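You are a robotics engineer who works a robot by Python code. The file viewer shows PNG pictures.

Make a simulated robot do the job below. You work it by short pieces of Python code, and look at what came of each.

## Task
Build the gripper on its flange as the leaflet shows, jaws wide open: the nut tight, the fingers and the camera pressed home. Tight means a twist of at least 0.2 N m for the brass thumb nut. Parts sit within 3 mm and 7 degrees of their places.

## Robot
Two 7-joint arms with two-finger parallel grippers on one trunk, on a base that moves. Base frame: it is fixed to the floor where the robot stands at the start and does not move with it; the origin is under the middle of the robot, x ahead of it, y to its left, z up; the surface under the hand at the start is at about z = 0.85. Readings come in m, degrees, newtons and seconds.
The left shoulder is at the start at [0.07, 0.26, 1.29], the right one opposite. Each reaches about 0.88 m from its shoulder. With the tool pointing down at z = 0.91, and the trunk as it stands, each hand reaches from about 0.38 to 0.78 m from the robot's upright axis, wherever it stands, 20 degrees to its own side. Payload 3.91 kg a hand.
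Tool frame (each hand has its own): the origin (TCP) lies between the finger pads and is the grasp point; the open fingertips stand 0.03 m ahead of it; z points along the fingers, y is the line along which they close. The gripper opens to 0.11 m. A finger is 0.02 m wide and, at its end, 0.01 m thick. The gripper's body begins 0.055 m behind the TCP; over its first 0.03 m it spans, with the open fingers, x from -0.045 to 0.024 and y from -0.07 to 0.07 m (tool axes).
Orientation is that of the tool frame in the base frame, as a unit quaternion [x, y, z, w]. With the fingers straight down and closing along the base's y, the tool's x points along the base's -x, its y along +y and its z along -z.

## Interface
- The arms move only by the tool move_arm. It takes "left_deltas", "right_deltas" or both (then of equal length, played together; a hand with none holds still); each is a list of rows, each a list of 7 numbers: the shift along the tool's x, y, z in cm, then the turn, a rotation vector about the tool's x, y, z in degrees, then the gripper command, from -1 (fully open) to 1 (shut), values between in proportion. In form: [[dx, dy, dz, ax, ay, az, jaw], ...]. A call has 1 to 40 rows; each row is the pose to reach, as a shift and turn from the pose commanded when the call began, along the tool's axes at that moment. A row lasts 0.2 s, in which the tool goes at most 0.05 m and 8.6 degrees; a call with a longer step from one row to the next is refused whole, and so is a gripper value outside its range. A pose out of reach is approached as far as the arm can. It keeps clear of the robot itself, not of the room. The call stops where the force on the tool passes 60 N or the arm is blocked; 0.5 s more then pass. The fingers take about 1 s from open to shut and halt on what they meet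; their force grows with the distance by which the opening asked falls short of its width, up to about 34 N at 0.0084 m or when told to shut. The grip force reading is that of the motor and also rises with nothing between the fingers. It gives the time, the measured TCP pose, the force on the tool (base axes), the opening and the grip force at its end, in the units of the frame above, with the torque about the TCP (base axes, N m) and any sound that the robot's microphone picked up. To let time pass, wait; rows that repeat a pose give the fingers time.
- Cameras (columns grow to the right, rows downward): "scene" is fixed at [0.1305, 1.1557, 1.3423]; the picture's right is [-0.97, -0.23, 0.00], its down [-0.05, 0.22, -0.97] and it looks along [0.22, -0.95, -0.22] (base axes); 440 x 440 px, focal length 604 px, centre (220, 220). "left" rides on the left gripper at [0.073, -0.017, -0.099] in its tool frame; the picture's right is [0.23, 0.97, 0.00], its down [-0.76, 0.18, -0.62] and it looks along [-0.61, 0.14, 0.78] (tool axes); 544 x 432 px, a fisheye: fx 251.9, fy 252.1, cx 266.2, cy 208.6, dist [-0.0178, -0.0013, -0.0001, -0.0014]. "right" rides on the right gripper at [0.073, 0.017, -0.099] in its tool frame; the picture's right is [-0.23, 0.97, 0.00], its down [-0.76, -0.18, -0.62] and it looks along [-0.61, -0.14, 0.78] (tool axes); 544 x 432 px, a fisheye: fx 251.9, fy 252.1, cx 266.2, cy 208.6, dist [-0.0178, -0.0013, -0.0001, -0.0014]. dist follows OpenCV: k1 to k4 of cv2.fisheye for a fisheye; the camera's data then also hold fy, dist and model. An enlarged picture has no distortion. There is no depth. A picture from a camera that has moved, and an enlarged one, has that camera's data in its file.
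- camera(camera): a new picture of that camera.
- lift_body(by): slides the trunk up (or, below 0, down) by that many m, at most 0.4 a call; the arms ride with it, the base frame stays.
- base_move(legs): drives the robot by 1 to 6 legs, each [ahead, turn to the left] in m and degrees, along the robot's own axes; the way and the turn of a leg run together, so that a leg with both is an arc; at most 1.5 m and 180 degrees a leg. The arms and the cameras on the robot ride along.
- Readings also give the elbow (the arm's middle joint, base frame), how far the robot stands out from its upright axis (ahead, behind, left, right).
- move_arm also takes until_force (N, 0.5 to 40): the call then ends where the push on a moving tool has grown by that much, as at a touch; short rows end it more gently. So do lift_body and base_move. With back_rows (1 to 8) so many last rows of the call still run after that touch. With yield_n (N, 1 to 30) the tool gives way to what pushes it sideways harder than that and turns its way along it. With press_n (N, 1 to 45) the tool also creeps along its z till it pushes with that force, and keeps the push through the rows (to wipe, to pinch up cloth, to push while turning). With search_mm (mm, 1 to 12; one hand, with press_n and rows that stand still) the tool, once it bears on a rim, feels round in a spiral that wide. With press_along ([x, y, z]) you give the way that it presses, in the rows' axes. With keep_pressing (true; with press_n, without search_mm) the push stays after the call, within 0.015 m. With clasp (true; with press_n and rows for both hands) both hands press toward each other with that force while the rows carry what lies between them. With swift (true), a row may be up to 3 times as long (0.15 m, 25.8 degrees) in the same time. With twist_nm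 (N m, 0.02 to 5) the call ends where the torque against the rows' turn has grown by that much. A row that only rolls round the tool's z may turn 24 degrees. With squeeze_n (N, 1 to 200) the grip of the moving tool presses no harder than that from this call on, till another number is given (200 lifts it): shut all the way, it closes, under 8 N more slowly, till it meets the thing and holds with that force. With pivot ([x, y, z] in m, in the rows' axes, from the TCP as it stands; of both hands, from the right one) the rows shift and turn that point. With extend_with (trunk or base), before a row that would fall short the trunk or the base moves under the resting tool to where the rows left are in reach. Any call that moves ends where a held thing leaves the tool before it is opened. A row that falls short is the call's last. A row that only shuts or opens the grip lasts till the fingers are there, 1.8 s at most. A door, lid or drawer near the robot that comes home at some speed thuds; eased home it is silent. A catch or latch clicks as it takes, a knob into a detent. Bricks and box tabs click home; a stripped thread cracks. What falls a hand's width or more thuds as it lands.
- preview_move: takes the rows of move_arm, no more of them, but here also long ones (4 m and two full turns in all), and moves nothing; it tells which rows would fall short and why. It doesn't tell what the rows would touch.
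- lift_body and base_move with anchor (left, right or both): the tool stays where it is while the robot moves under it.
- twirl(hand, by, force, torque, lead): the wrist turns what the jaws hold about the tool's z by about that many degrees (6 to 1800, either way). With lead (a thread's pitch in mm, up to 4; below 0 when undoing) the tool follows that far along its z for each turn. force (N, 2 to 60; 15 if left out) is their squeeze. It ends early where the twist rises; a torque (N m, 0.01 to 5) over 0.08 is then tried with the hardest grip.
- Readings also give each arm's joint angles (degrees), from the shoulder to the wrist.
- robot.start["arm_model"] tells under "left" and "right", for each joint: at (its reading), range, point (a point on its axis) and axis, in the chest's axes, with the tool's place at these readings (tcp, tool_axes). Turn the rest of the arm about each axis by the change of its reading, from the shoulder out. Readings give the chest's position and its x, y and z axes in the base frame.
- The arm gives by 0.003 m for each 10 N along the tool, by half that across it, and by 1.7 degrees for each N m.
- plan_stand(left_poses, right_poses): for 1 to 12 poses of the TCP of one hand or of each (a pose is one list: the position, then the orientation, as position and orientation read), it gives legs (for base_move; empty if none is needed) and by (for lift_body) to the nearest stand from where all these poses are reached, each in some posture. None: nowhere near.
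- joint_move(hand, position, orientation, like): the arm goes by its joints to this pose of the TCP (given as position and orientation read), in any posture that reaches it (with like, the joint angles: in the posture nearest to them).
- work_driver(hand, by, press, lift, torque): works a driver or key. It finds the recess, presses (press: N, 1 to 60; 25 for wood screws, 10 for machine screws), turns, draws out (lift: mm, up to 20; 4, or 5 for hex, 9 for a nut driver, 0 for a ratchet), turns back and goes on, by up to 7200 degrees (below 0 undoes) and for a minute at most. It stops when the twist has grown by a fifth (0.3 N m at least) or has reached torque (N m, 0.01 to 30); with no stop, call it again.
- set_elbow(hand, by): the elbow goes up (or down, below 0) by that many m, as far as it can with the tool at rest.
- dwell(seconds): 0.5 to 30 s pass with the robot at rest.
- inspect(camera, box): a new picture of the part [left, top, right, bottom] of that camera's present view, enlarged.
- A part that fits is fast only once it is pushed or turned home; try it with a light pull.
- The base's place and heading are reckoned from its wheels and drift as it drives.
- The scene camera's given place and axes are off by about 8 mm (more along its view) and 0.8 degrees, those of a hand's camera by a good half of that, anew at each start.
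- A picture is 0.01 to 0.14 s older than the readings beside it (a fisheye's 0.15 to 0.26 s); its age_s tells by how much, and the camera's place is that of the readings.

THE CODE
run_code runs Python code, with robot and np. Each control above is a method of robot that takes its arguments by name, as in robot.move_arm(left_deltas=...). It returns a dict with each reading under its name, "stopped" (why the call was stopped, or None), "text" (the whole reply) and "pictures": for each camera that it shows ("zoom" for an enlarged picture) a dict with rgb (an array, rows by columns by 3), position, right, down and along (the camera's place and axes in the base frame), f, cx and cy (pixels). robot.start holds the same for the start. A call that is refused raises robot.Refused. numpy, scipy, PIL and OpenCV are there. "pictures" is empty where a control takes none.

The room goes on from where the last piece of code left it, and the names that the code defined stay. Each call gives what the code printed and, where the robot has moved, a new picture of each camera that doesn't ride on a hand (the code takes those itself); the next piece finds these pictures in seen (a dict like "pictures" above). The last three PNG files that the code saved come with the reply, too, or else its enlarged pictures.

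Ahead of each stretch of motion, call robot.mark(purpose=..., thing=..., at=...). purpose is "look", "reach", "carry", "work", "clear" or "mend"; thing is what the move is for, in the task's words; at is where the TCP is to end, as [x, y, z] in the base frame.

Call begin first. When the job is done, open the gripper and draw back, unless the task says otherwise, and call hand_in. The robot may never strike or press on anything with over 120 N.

Request:
begin()

```text
The code runs in /workdir/runs/start0.
clock: 0.0
left_position: [0.3866, 0.0048, 1.1613]
left_orientation: [0.0, 1.0, 0.001, -0.001]
left_contact_force: [-0.7, 0.4, -0.7]
left_ft_torque: [-0.03, 0.01, -0.03]
left_gripper_width: 0.1098
left_finger_force: 0.0
left_joint angles: [112.4, 2.2, -87.1, 114.6, -83.6, 21.8, -155.8]
left_elbow: [0.4208, 0.2419, 1.4347]
right_position: [0.3596, -0.5215, 1.1617]
right_orientation: [0.0, 1.0, 0.0, 0.0]
right_contact_force: [1.0, 0.1, -0.5]
right_ft_torque: [0.0, 0.02, 0.0]
right_gripper_width: 0.11
right_finger_force: 0.1
right_joint angles: [-8.1, 130.2, -5.4, 120.4, -55.5, 26.4, 129.7]
right_elbow: [0.1352, -0.5504, 1.5253]
trunk travel left (down, up): [-0.8, 0.14]
robot x, y, heading: [-0.0038, -0.0022, -0.3]
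stands out: [0.498, 0.284, 0.323, 0.632]
chest position: [0.0003, 0.0001, 1.2898]
chest axes: [[1.0, 0.0, -0.0001], [0.0, 1.0, 0.0002], [0.0001, -0.0002, 1.0]]
at 0 s; pictures: scene
```

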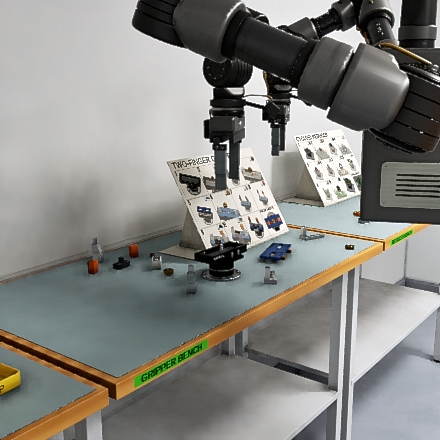

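```python
from PIL import Image
import cv2
print(robot.start.keys())
def save(p,name):
    Image.fromarray(p['rgb']).save(name)
def cam(c):
    r=robot.camera(camera=c)
    return r['pictures'][c]
L0=cam('left'); R0=cam('right')
save(L0,'L0.png'); save(R0,'R0.png')
print({k:v for k,v in L0.items() if k!='rgb'})
z=robot.inspect(camera='scene',box=[160,140,300,280])['pictures']['zoom']
save(z,'z.png')
print({k:v for k,v in z.items() if k!='rgb'}, z['rgb'].shape)
print(robot.start['arm_model'])
```

```text
dict_keys(['stopped', 'text', 'clock', 'left_position', 'left_orientation', 'left_contact_force', 'left_ft_torque', 'left_gripper_width', 'left_finger_force', 'left_joint angles', 'left_elbow', 'right_position', 'right_orientation', 'right_contact_force', 'right_ft_torque', 'right_gripper_width', 'right_finger_force', 'right_joint angles', 'right_elbow', 'trunk travel left (down, up)', 'robot x, y, heading', 'stands out', 'chest position', 'chest axes', 'pictures', 'arm_model'])
{'position': array([ 0.3144, -0.012 ,  1.2599]), 'right': array([-2.270e-01,  9.739e-01, -5.000e-04]), 'down': array([0.7624, 0.1781, 0.6222]), 'along': array([ 0.606 ,  0.1407, -0.7829]), 'f': 251.9, 'cx': 266.2, 'cy': 208.6, 'fy': 252.1, 'dist': array([-0.0178, -0.0013, -0.0001, -0.0014]), 'model': 'fisheye', 'age_s': 0.205}
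{'position': array([0.1305, 1.1557, 1.3423]), 'right': array([-0.9741, -0.226 ,  0.    ]), 'down': array([-0.0502,  0.2164, -0.975 ]), 'along': array([ 0.2204, -0.9498, -0.2222]), 'f': 1899.7, 'cx': 188.6, 'cy': 251.4, 'age_s': 0.024} (440, 440, 3)
{'left': {'at': [112.39, 2.16, -87.08, 114.56, -83.65, 21.82, -155.79], 'range': [[-66.0, 170.0], [-23.0, 147.0], [-147.0, 147.0], [2.0, 144.0], [-84.0, 84.0], [-115.0, 115.0], [-172.0, 172.0]], 'point': [[0.0698, 0.1881, 0.0], [0.0698, 0.2604, 0.0], [0.1747, 0.2647, 0.0433], [0.4199, 0.2438, 0.146], [0.3603, 0.0177, 0.1339], [0.3866, 0.0058, 0.0619], [0.3866, 0.0058, 0.0069]], 'axis': [[0.0, -1.0, 0.0002], [-0.3811, 0.0002, 0.9245], [-0.9239, -0.0377, -0.3808], [0.3824, -0.0512, -0.9226], [-0.8467, 0.3805, -0.372], [0.4101, 0.912, -0.0006], [0.0, 0.0006, 1.0]], 'slides': [False, False, False, False, False, False, False], 'tcp': [0.3866, 0.0057, -0.1281], 'tool_axes': [[-1.0, 0.0, 0.0], [0.0, 1.0, -0.0006], [0.0, -0.0006, -1.0]]}, 'right': {'at': [-8.14, 130.25, -5.44, 120.45, -55.53, 26.37, 129.75], 'range': [[-66.0, 170.0], [-23.0, 147.0], [-147.0, 147.0], [2.0, 144.0], [-84.0, 84.0], [-115.0, 115.0], [-172.0, 172.0]], 'point': [[0.0698, -0.1875, 0.0001], [0.0698, -0.2599, 0.0001], [0.0802, -0.3465, 0.0728], [0.1346, -0.5505, 0.2357], [0.3368, -0.4944, 0.1317], [0.3588, -0.5209, 0.0622], [0.3588, -0.5209, 0.0072]], 'axis': [[0.0, -1.0, 0.0002], [-0.99, 0.0, 0.1414], [0.0914, -0.7631, 0.6398], [0.2012, 0.6434, 0.7386], [0.573, -0.6889, 0.444], [0.7689, 0.6394, -0.0002], [-0.0003, 0.0, -1.0]], 'slides': [False, False, False, False, False, False, False], 'tcp': [0.3587, -0.5209, -0.1278], 'tool_axes': [[-1.0, 0.0, 0.0003], [0.0, 1.0, 0.0], [-0.0003, 0.0, -1.0]]}}
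at 0 s; pictures: L0.png, R0.png, z.png
```

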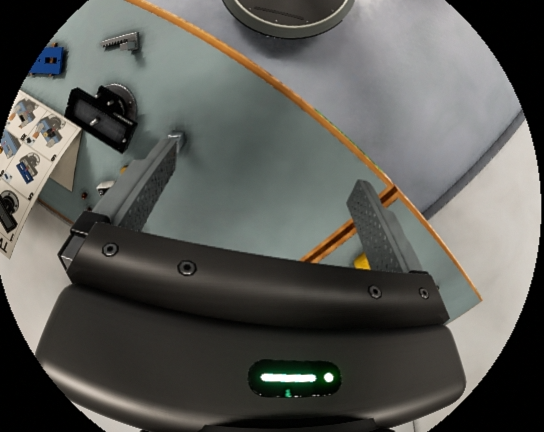

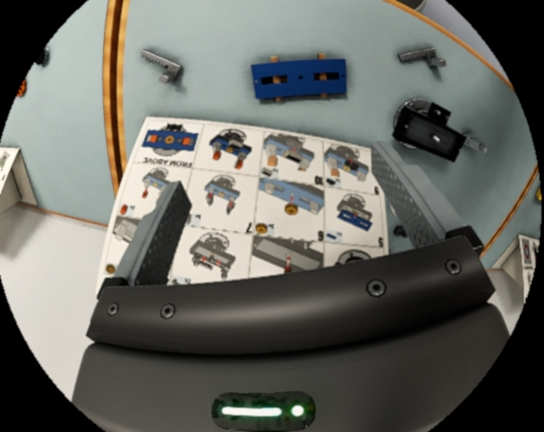

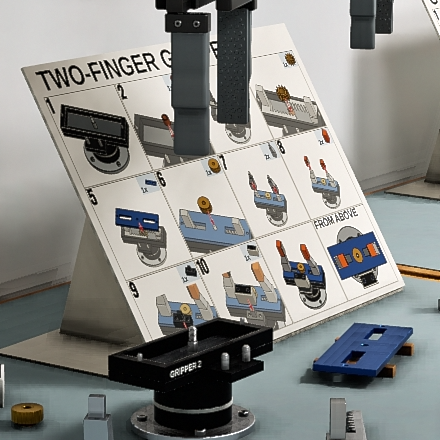

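```python
def zoom(c,box,name=None,scale=1):
    z=robot.inspect(camera=c,box=list(box))['pictures']['zoom']
    if name:
        im=Image.fromarray(z['rgb'])
        if scale!=1: im=im.resize((int(im.width*scale),int(im.height*scale)),Image.LANCZOS)
        im.save(name)
    return z
z1=zoom('scene',[165,145,240,220],'a.png',2)
z2=zoom('scene',[215,150,290,225],'b.png',2)
z3=zoom('scene',[195,185,270,260],'c.png',2)
```

```text
at 0 s; pictures: a.png, b.png, c.png
```

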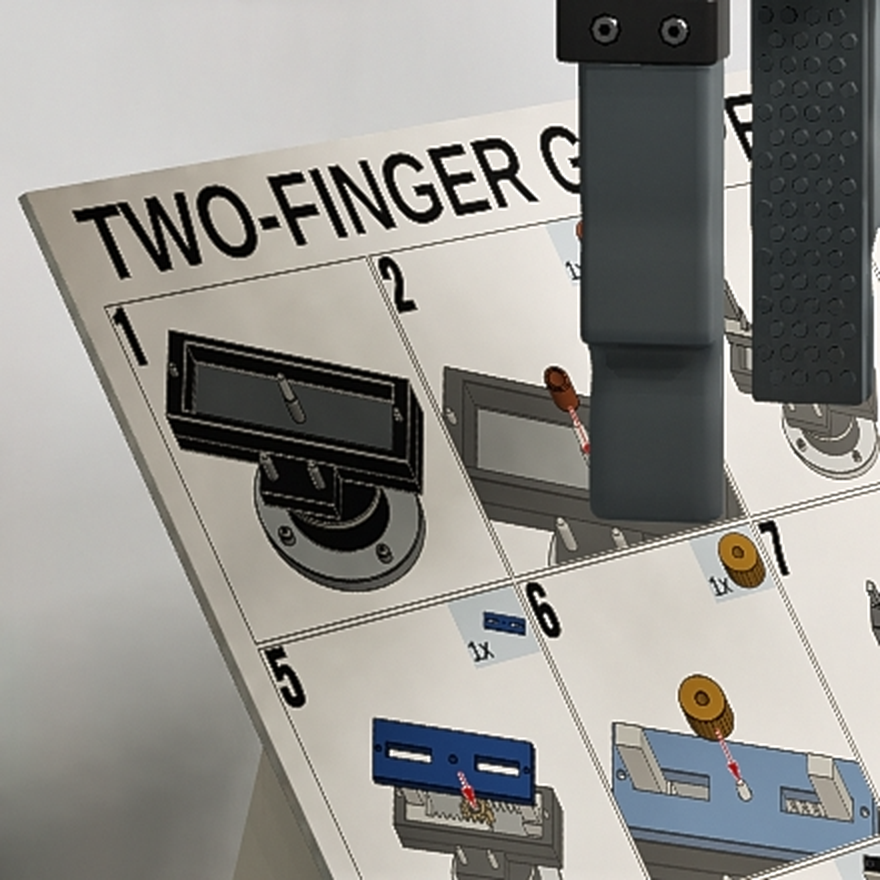

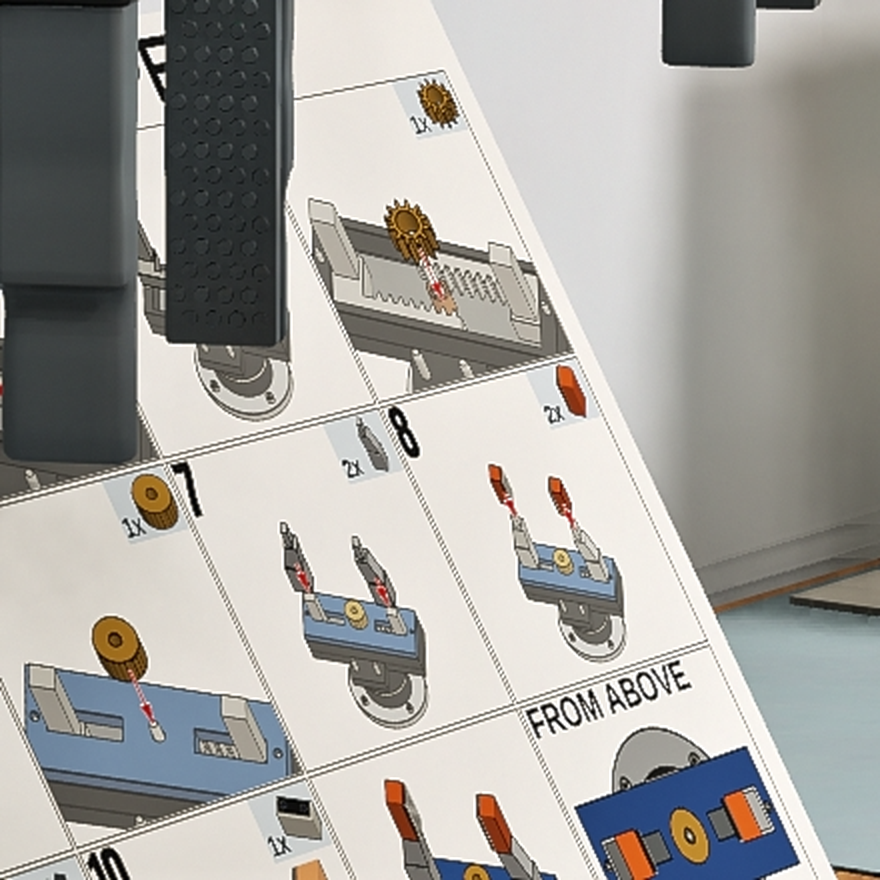

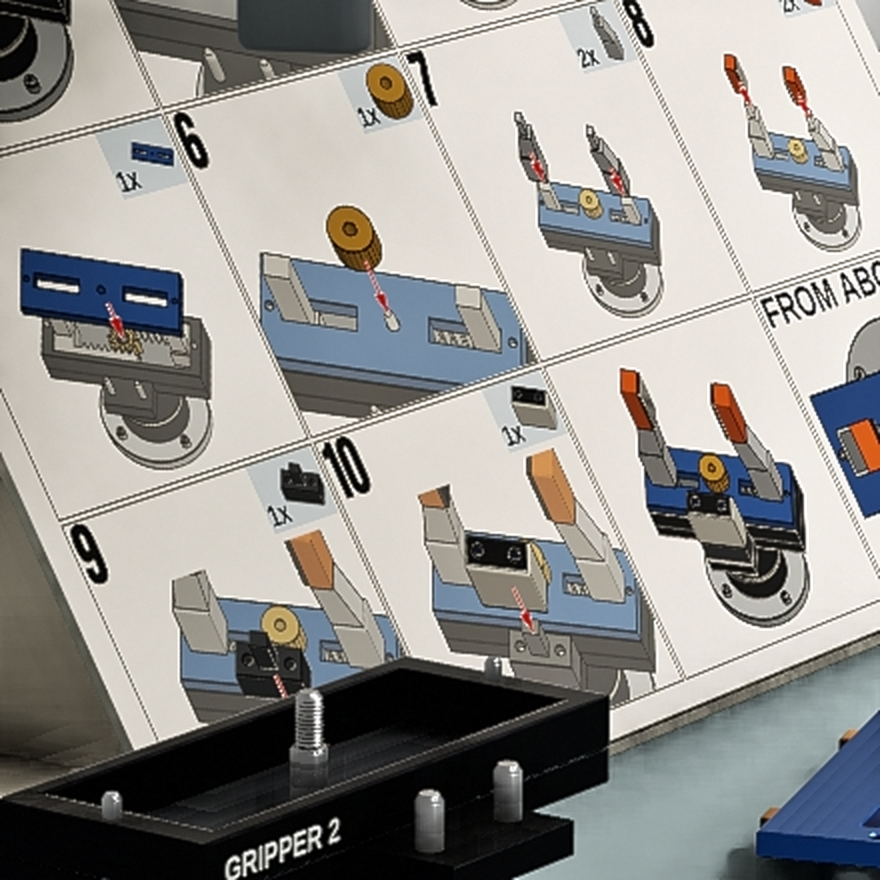

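```python
def zoomr(c,box,name,scale=2,rot=True):
    z=robot.inspect(camera=c,box=list(box))['pictures']['zoom']
    im=Image.fromarray(z['rgb'])
    if rot: im=im.rotate(180)
    im=im.resize((int(im.width*scale),int(im.height*scale)),Image.LANCZOS)
    im.save(name)
    return z
z=zoomr('right',[100,100,400,300],'a.png')
print(z['rgb'].shape)
z=zoomr('right',[130,105,270,205],'b.png')
z=zoomr('right',[250,115,390,215],'c.png')
```

```text
(544, 544, 3)
at 0 s; pictures: a.png, b.png, c.png
```

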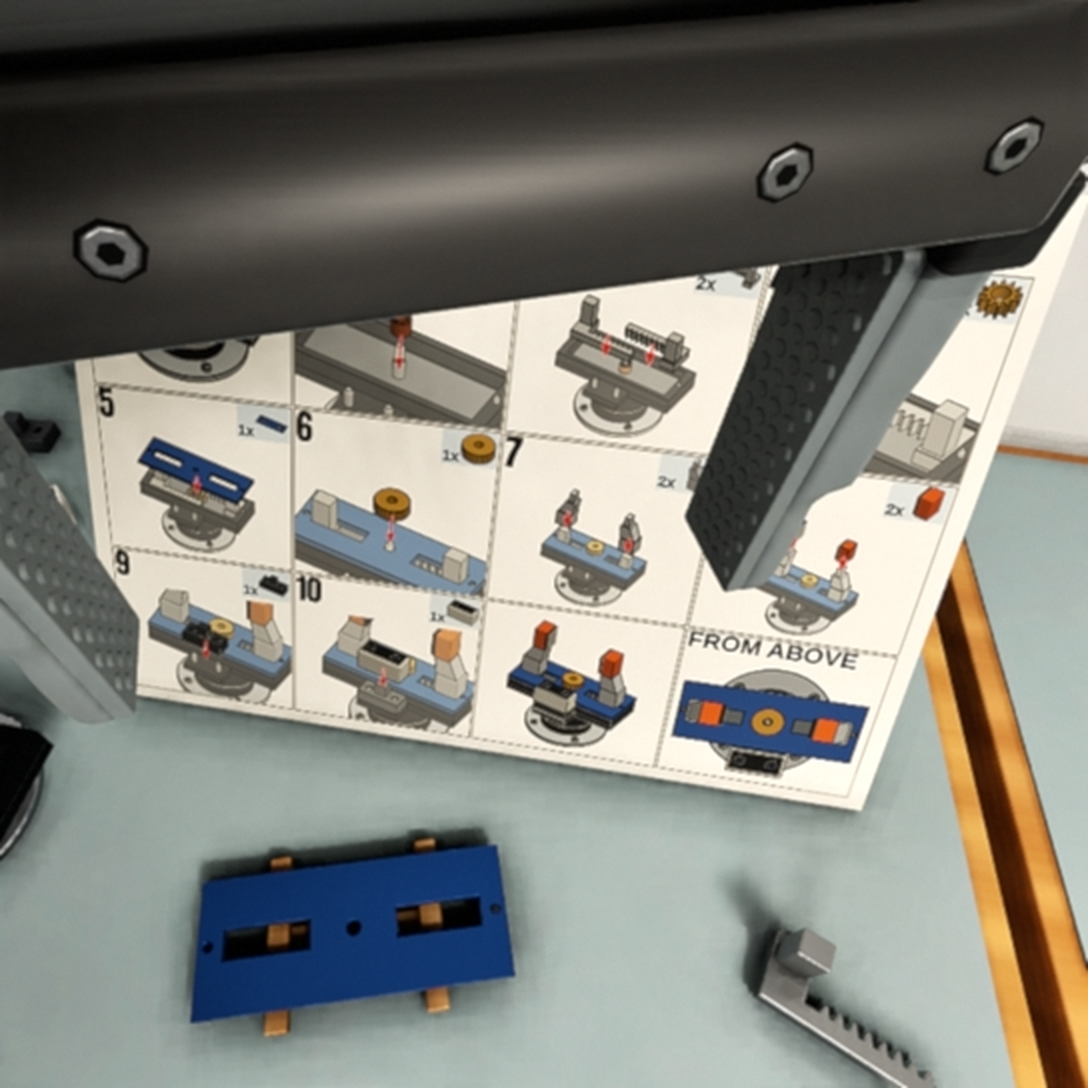

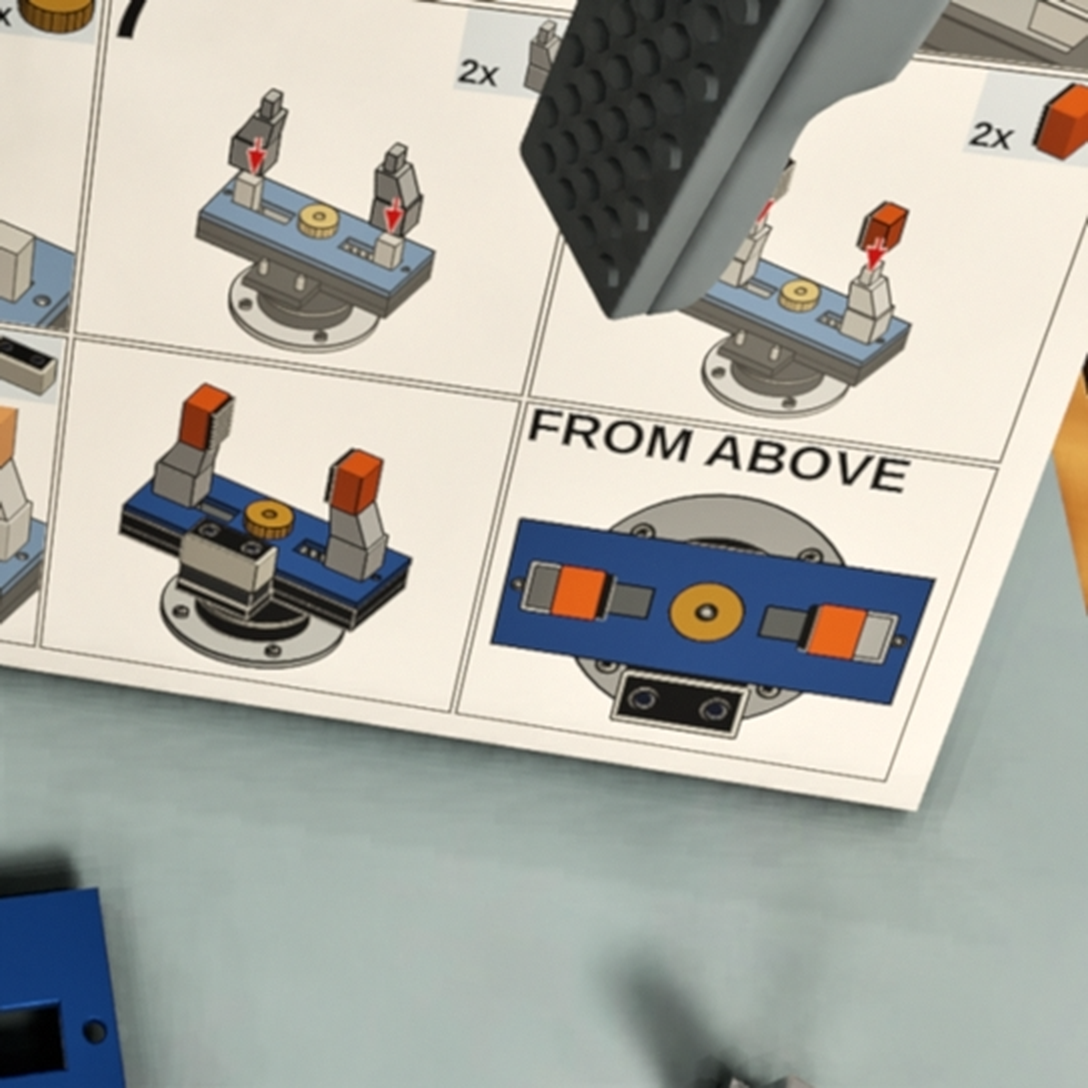

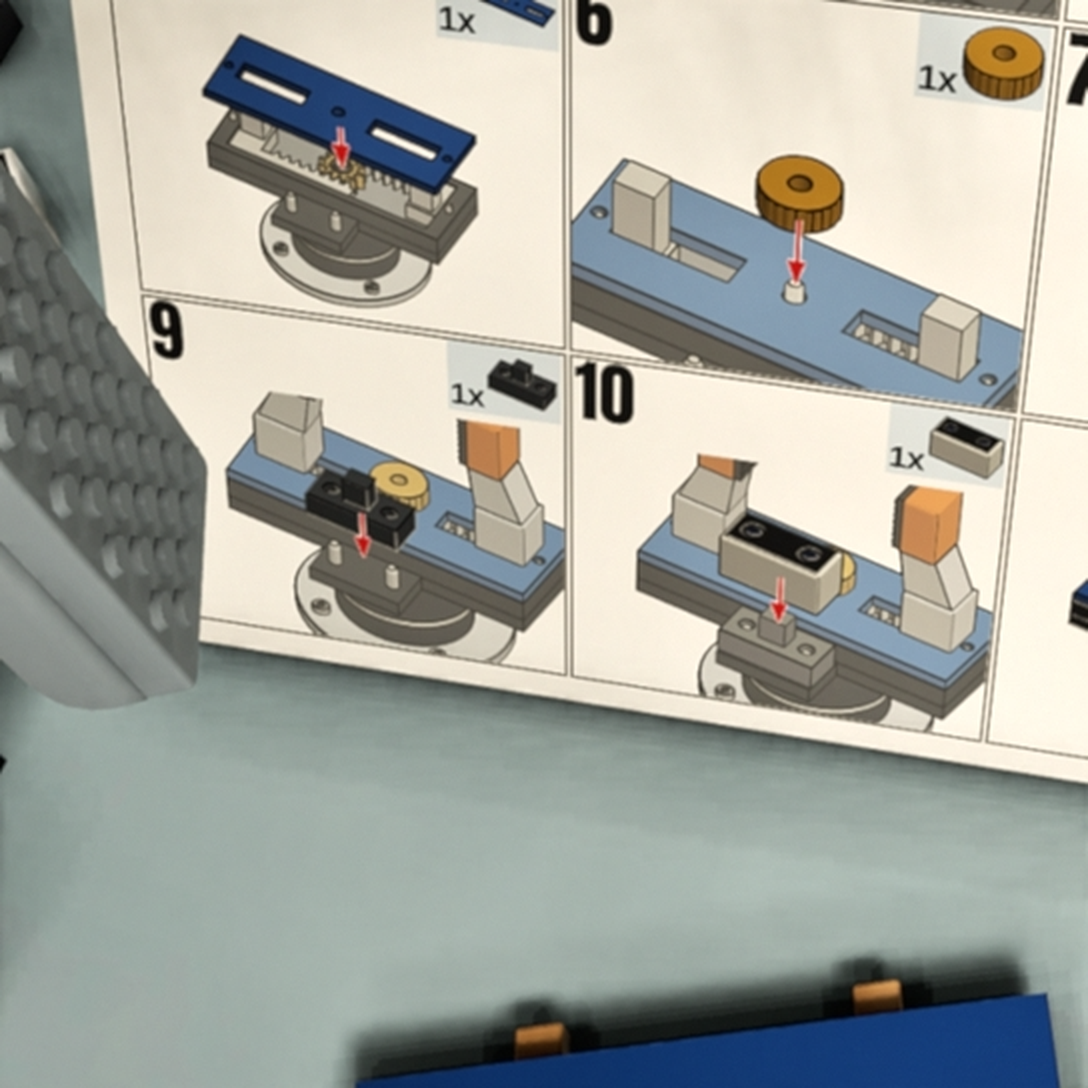

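```python
z1=zoom('scene',[75,225,150,300],'a.png',2)
z2=zoom('scene',[135,230,210,305],'b.png',2)
z3=zoom('scene',[185,220,260,295],'c.png',2)
```

```text
at 0 s; pictures: a.png, b.png, c.png
```

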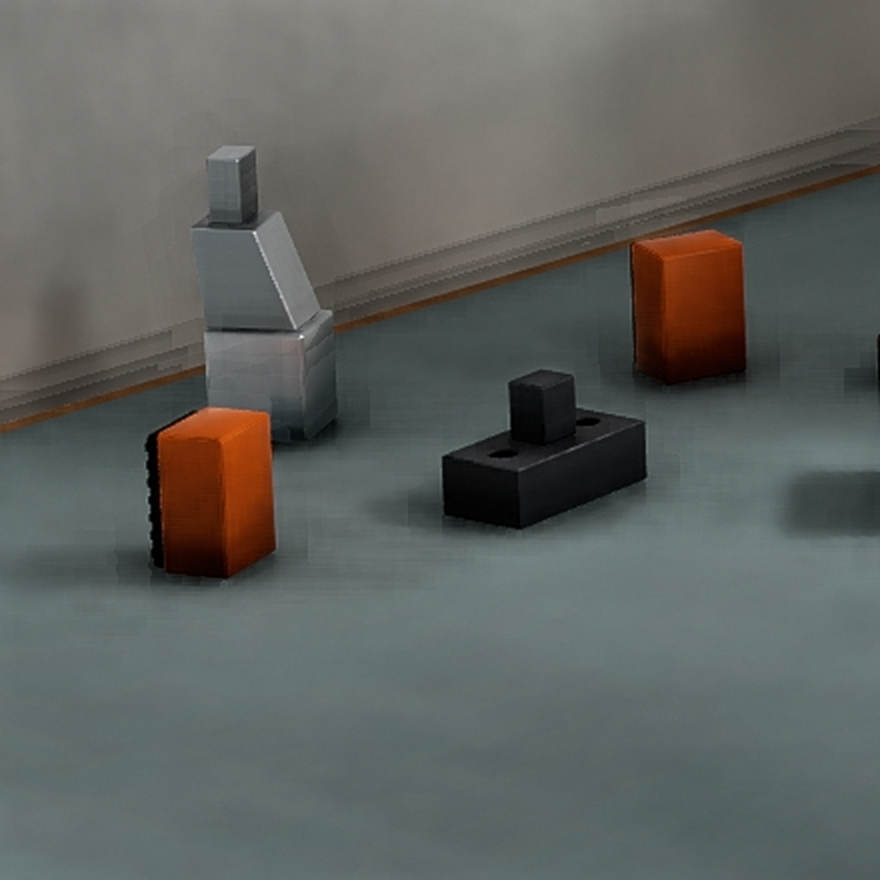

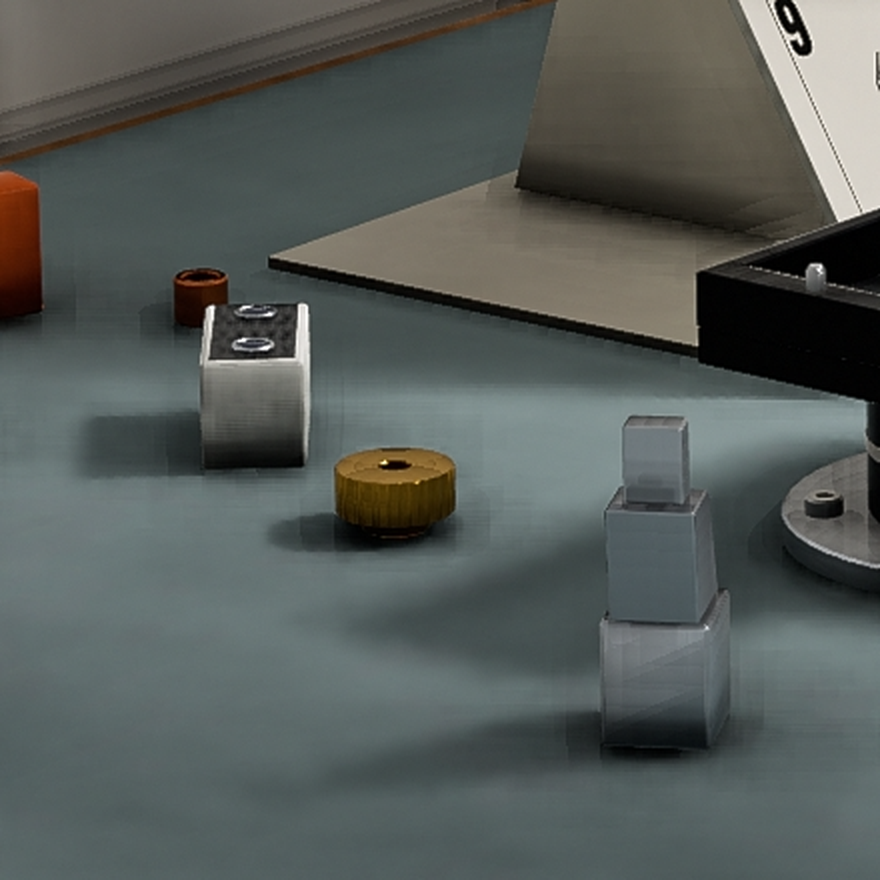

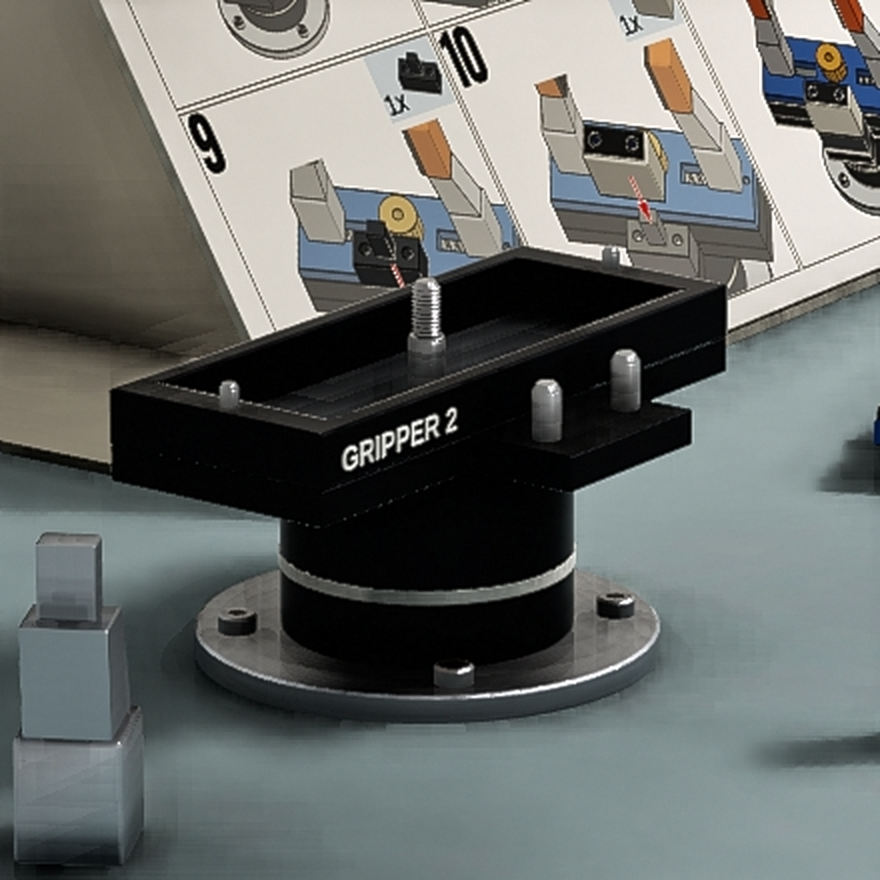

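```python
z1=zoom('scene',[245,220,320,295],'a.png',2)
z2=zoom('scene',[295,200,370,275],'b.png',2)
z3=zoom('scene',[0,100,440,440],'c.png',2)
```

```text
at 0 s; pictures: a.png, b.png, c.png
```

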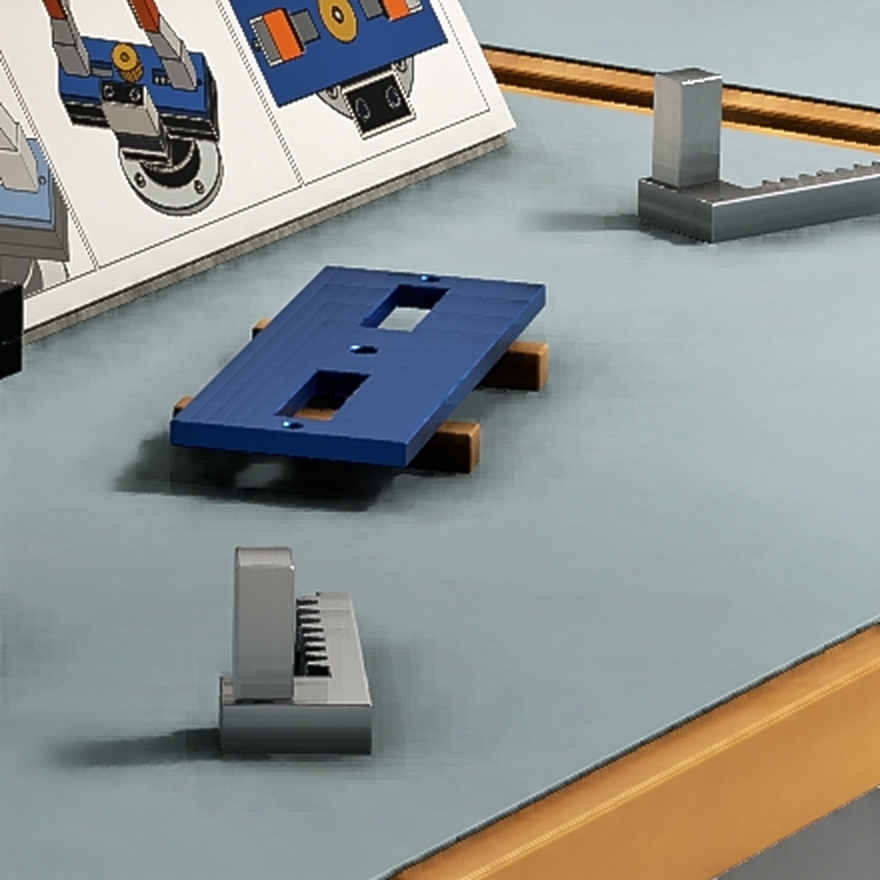

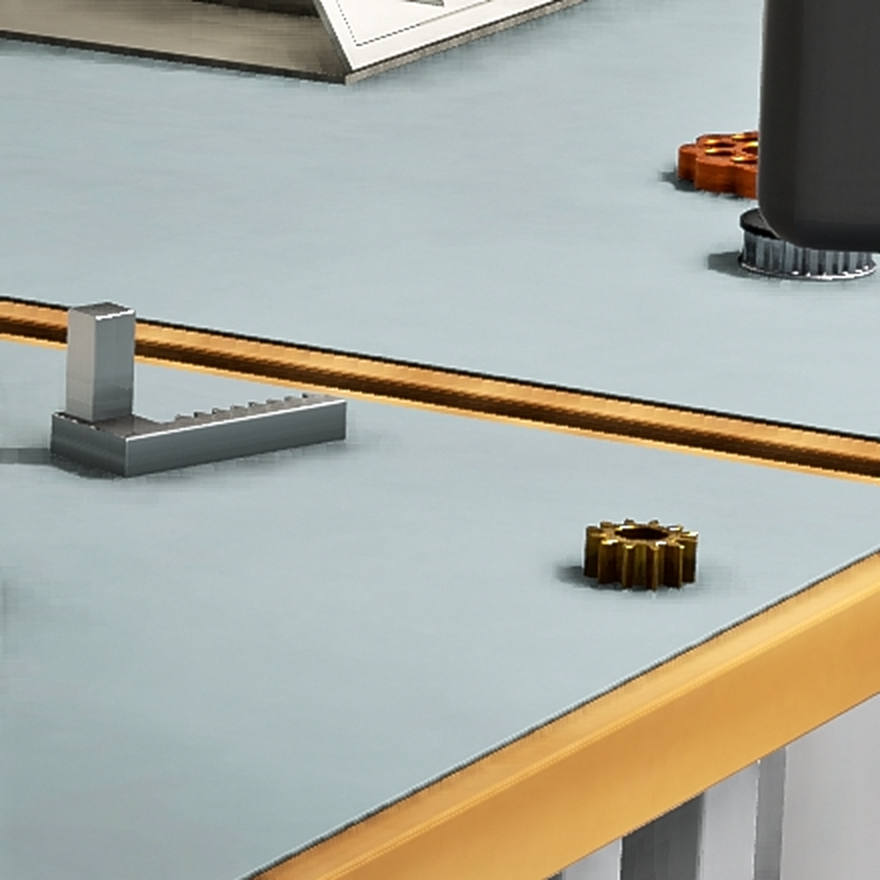

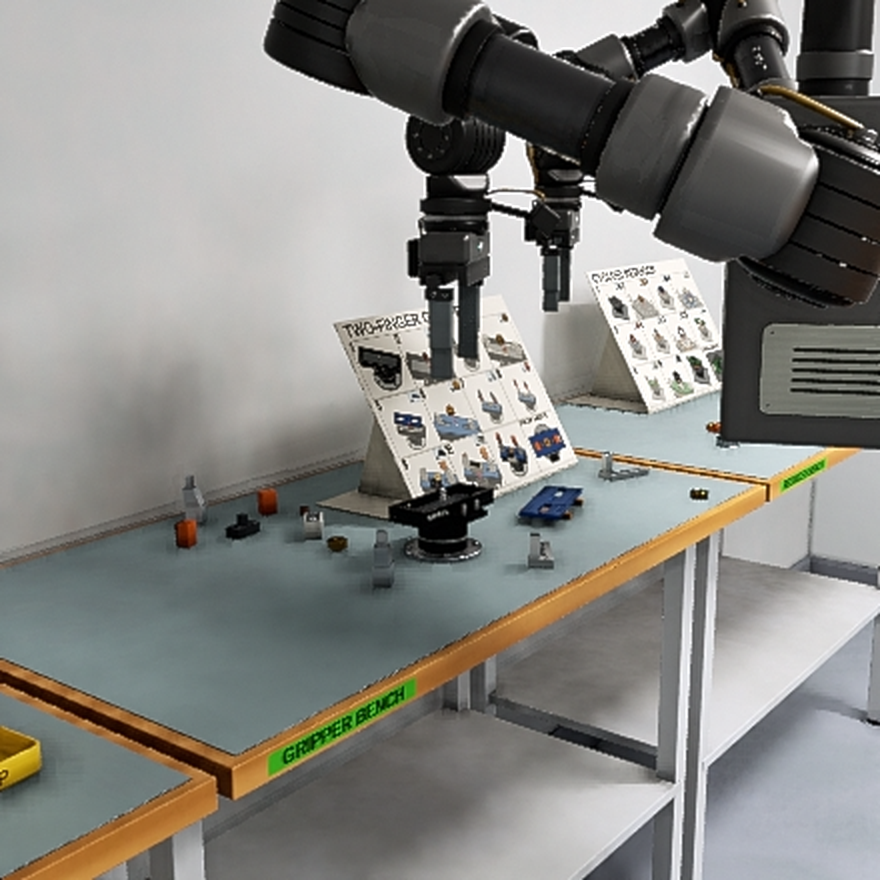

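```python
from scipy.spatial.transform import Rotation as Rot
np.set_printoptions(precision=4,suppress=True,linewidth=150)
def ray(p,u,v):
    x=(u-p['cx'])/p['f']; y=(v-p['cy'])/p.get('fy',p['f'])
    if p.get('model')=='fisheye':
        td=np.hypot(x,y); k=p['dist']; th=td
        for i in range(20):
            th=td/(1+k[0]*th**2+k[1]*th**4+k[2]*th**6+k[3]*th**8)
        d=np.array([x/td*np.sin(th),y/td*np.sin(th),np.cos(th)]) if td>1e-9 else np.array([0,0,1.])
    else:
        d=np.array([x,y,1.])
    w=d[0]*np.array(p['right'])+d[1]*np.array(p['down'])+d[2]*np.array(p['along'])
    return np.array(p['position'],float), w/np.linalg.norm(w)
def proj(p,X):
    X=np.atleast_2d(X)-np.array(p['position'])
    x=X@np.array(p['right']);y=X@np.array(p['down']);z=X@np.array(p['along'])
    if p.get('model')=='fisheye':
        r=np.hypot(x,y); th=np.arctan2(r,z); k=p['dist']
        td=th*(1+k[0]*th**2+k[1]*th**4+k[2]*th**6+k[3]*th**8)
        a=x/r*td;b=y/r*td
    else: a=x/z;b=y/z
    return np.stack([a*p['f']+p['cx'],b*p.get('fy',p['f'])+p['cy']],-1)
def onz(p,u,v,z):
    o,d=ray(p,u,v); return o+d*(z-o[2])/d[2]
def tri(obs):
    A=np.zeros((3,3));b=np.zeros(3)
    rs=[ray(*o) for o in obs]
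    for o,d in rs:
        M=np.eye(3)-np.outer(d,d);A+=M;b+=M@o
    X=np.linalg.solve(A,b)
    return X,[np.linalg.norm(np.cross(X-o,d)) for o,d in rs]
S0=robot.start['pictures']['scene']
for n,(u,v) in dict(flange=(221.4,274.5),bush=(152,257.5),nut=(168.6,275),fingerA=(191.6,292.5),cam=(156.8,267.5),tip1=(93.3,273),tip2=(133.7,257),fingerB=(98,261),bracket=(121.5,267.7),rack1=(270,283.5),rack2=(303,239.3),pinion=(349.5,249),cover=(276,255)).items():
    print(n,onz(S0,u,v,0.85))
za=zoomr('right',[380,80,500,180],'a.png',rot=False)
print({k:v for k,v in za.items() if k!='rgb'})
zb=zoomr('left',[55,65,155,165],'b.png',rot=False)
zc=zoomr('left',[50,120,200,240],'c.png',rot=False)
```

```text
flange [ 0.4696 -0.3219  0.85  ]
bush [ 0.6997 -0.4307  0.85  ]
nut [ 0.6034 -0.2865  0.85  ]
fingerA [ 0.5081 -0.1699  0.85  ]
cam [ 0.6549 -0.3421  0.85  ]
tip1 [ 0.8028 -0.2578  0.85  ]
tip2 [ 0.753  -0.4236  0.85  ]
fingerB [ 0.8367 -0.363   0.85  ]
bracket [ 0.7479 -0.3186  0.85  ]
rack1 [ 0.3345 -0.2785  0.85  ]
rack2 [ 0.2957 -0.7369  0.85  ]
pinion [ 0.1475 -0.6523  0.85  ]
cover [ 0.3553 -0.5371  0.85  ]
{'position': array([ 0.2868, -0.504 ,  1.2603]), 'right': array([0.2279, 0.9737, 0.0014]), 'down': array([ 0.7612, -0.1791,  0.6232]), 'along': array([ 0.6071, -0.1409, -0.7821]), 'f': 461.7, 'cx': -226.3, 'cy': 511.9, 'age_s': 0.176}
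at 0 s; pictures: a.png, b.png, c.png
```

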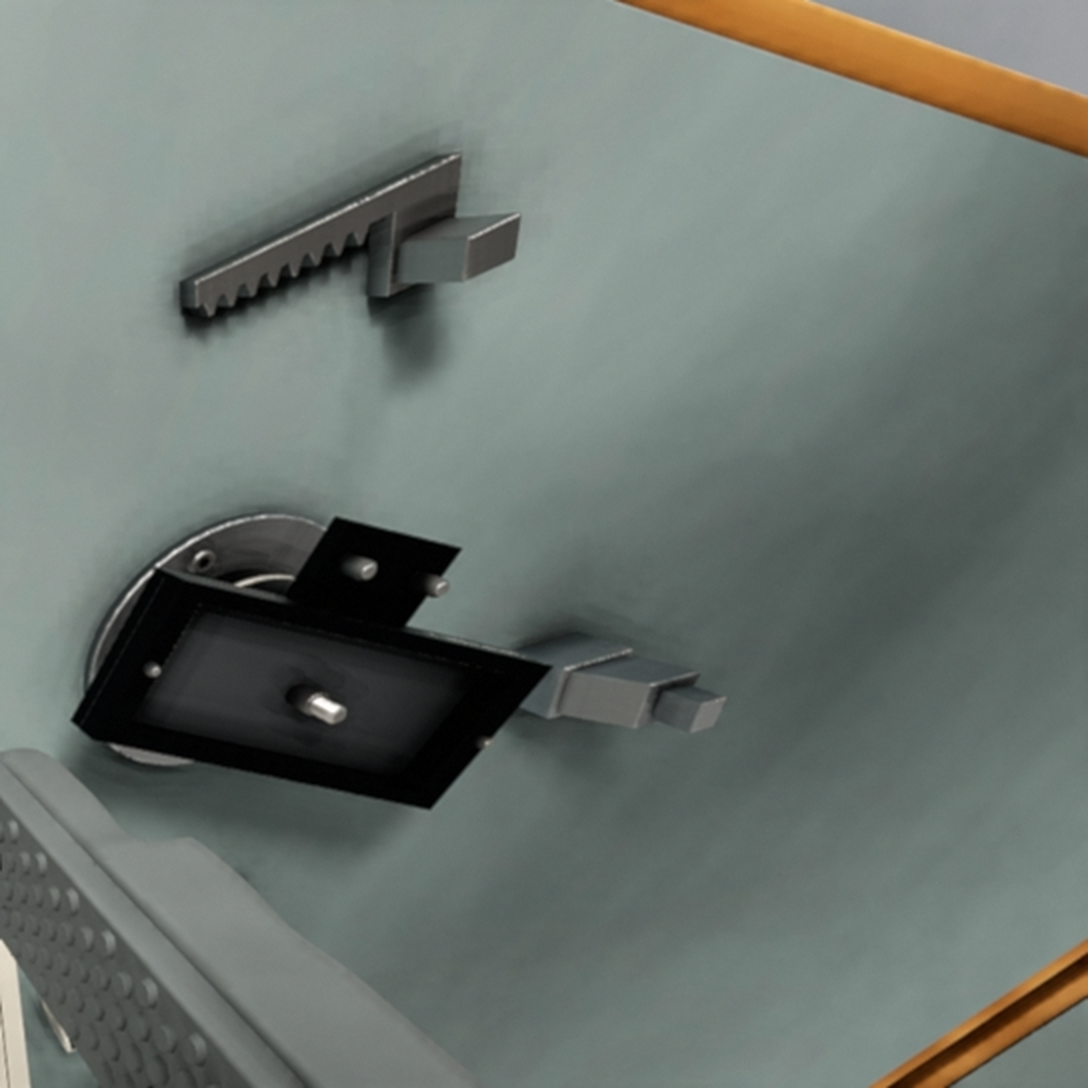

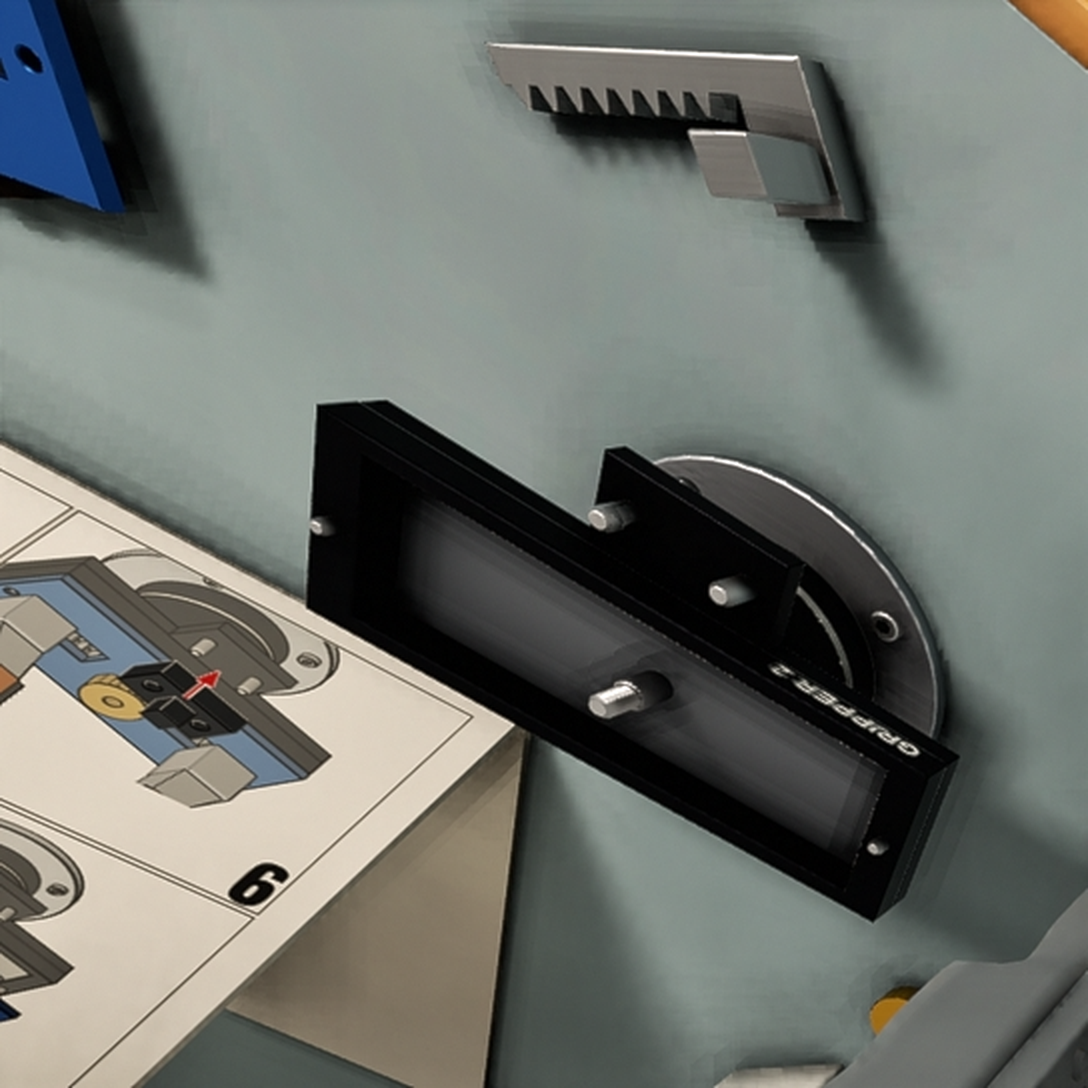

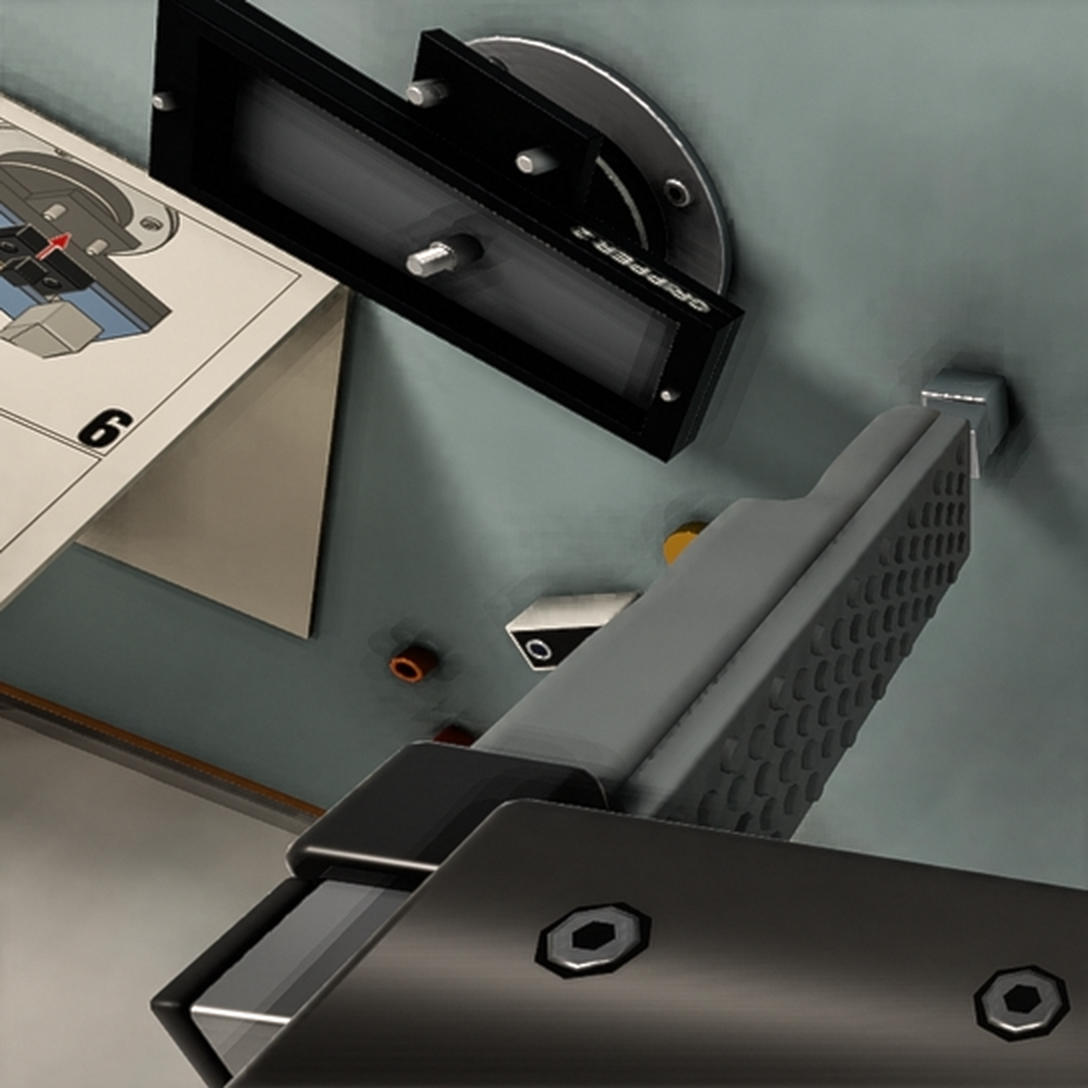

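```python
r=robot.camera(camera='left')
print({k:v for k,v in r.items() if k not in('pictures','text')})
zs=zoom('scene',[185,220,260,295])
def P(z,u,v,s=2): return (z,u/s-0.5+0.5,v/s-0.5+0.5)
pts=dict(stud=[(zs,427,281),(za,336,715),(zb,600,706)],
 pinL=[(zs,229,382),(za,487,744),(zb,876,847)],
 pinR=[(zs,611,246),(za,154,670),(zb,317,526)],
 cpL=[(zs,546,381),(za,439,587),(zb,720,593)],
 cpR=[(zs,625,351),(za,367,570),(zb,599,517)],
 cFL=[(zs,325,433),(za,552,667),(zb,929,755)],
 cBL=[(zs,111,389),(za,431,808),(zb,873,921)],
 cFR=[(zs,726,285),(za,163,570),(zb,317,404)],
 )
for n,o in pts.items():
    print(n,tri([P(*a) for a in o]), tri([P(*a) for a in o[1:]]))
# bench edges
for u,v in [(115,377),(200,340),(300,287),(381,243),(0,330),(0,283),(150,238)]:
    print((u,v),onz(S0,u,v,0.85))
for u,v in [(135,2),(250,62),(330,128),(395,185),(480,298)]:
    print('L',(u,v),onz(L0,u,v,0.85))
```

```text
{'stopped': None, 'taken': ''}
stud (array([ 0.4591, -0.261 ,  0.9449]), [np.float64(0.005742578576472109), np.float64(0.004099997101146206), np.float64(0.006174432300348273)]) (array([ 0.4632, -0.2596,  0.9375]), [np.float64(0.0018400484396178397), np.float64(0.001840048439618002)])
pinL (array([ 0.4862, -0.2008,  0.9387]), [np.float64(0.004419326943518861), np.float64(0.003949598471110683), np.float64(0.005092325285574224)]) (array([ 0.4899, -0.1992,  0.9325]), [np.float64(0.0021623325934976866), np.float64(0.0021623325934976424)])
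pinR (array([ 0.432 , -0.321 ,  0.9379]), [np.float64(0.006737859743108067), np.float64(0.00401501854515599), np.float64(0.00716582533223707)]) (array([ 0.4363, -0.32  ,  0.9292]), [np.float64(0.0014087714348164622), np.float64(0.0014087714348164943)])
cpL (array([ 0.4271, -0.2313,  0.9334]), [np.float64(0.005621463372905457), np.float64(0.003970511635453114), np.float64(0.005664263278090119)]) (array([ 0.4307, -0.2297,  0.9262]), [np.float64(0.0011502163519696682), np.float64(0.0011502163519697339)])
cpR (array([ 0.4157, -0.2561,  0.9335]), [np.float64(0.0061078725829300335), np.float64(0.004094609690118016), np.float64(0.0061096257577313035)]) (array([ 0.4194, -0.2546,  0.9258]), [np.float64(0.0012478954255301753), np.float64(0.001247895425530149)])
cFL (array([ 0.4614, -0.1855,  0.9337]), [np.float64(0.0041074940685048135), np.float64(0.005466974448991948), np.float64(0.0063309105663364035)]) (array([ 0.4642, -0.184 ,  0.9277]), [np.float64(0.004591805481455963), np.float64(0.004591805481455894)])
cBL (array([ 0.5128, -0.2078,  0.9339]), [np.float64(0.0038711528666801444), np.float64(0.003448130178451205), np.float64(0.0046811022400242664)]) (array([ 0.5164, -0.2064,  0.9283]), [np.float64(0.001983092216807496), np.float64(0.0019830922168075807)])
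cFR (array([ 0.4049, -0.3179,  0.9299]), [np.float64(0.00774076829516069), np.float64(0.004373488771444571), np.float64(0.008306733360584637)]) (array([ 0.4086, -0.3168,  0.9191]), [np.float64(0.0010179272550773749), np.float64(0.0010179272550773237)])
(115, 377) [0.5204 0.2711 0.85  ]
(200, 340) [0.4178 0.0908 0.85  ]
(300, 287) [ 0.2585 -0.2688  0.85  ]
(381, 243) [ 0.0527 -0.7462  0.85  ]
(0, 330) [0.8275 0.1356 0.85  ]
(0, 283) [ 0.9966 -0.1289  0.85  ]
(150, 238) [ 0.7805 -0.6415  0.85  ]
L (135, 2) [ 0.2651 -0.2413  0.85  ]
L (250, 62) [ 0.3544 -0.0288  0.85  ]
L (330, 128) [0.4322 0.1291 0.85  ]
L (395, 185) [0.507  0.3138 0.85  ]
L (480, 298) [0.9599 1.2909 0.85  ]
at 0 s; pictures: 021_zoom.png
```

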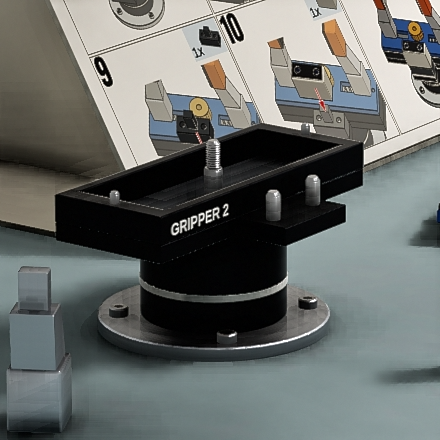

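```python
import time
print({k:v for k,v in robot.start.items() if k.startswith('right_')})
fr1=zoomr('right',[120,170,210,260],'a.png',rot=False)
fr2=zoomr('right',[365,130,455,220],'b.png',rot=False)
fs=zoom('scene',[200,115,295,195],'c.png',2)
```

```text
{'right_position': [0.3596, -0.5215, 1.1617], 'right_orientation': [0.0, 1.0, 0.0, 0.0], 'right_contact_force': [1.0, 0.1, -0.5], 'right_ft_torque': [0.0, 0.02, 0.0], 'right_gripper_width': 0.11, 'right_finger_force': 0.1, 'right_joint angles': [-8.1, 130.2, -5.4, 120.4, -55.5, 26.4, 129.7], 'right_elbow': [0.1352, -0.5504, 1.5253]}
at 0 s; pictures: a.png, b.png, c.png
```

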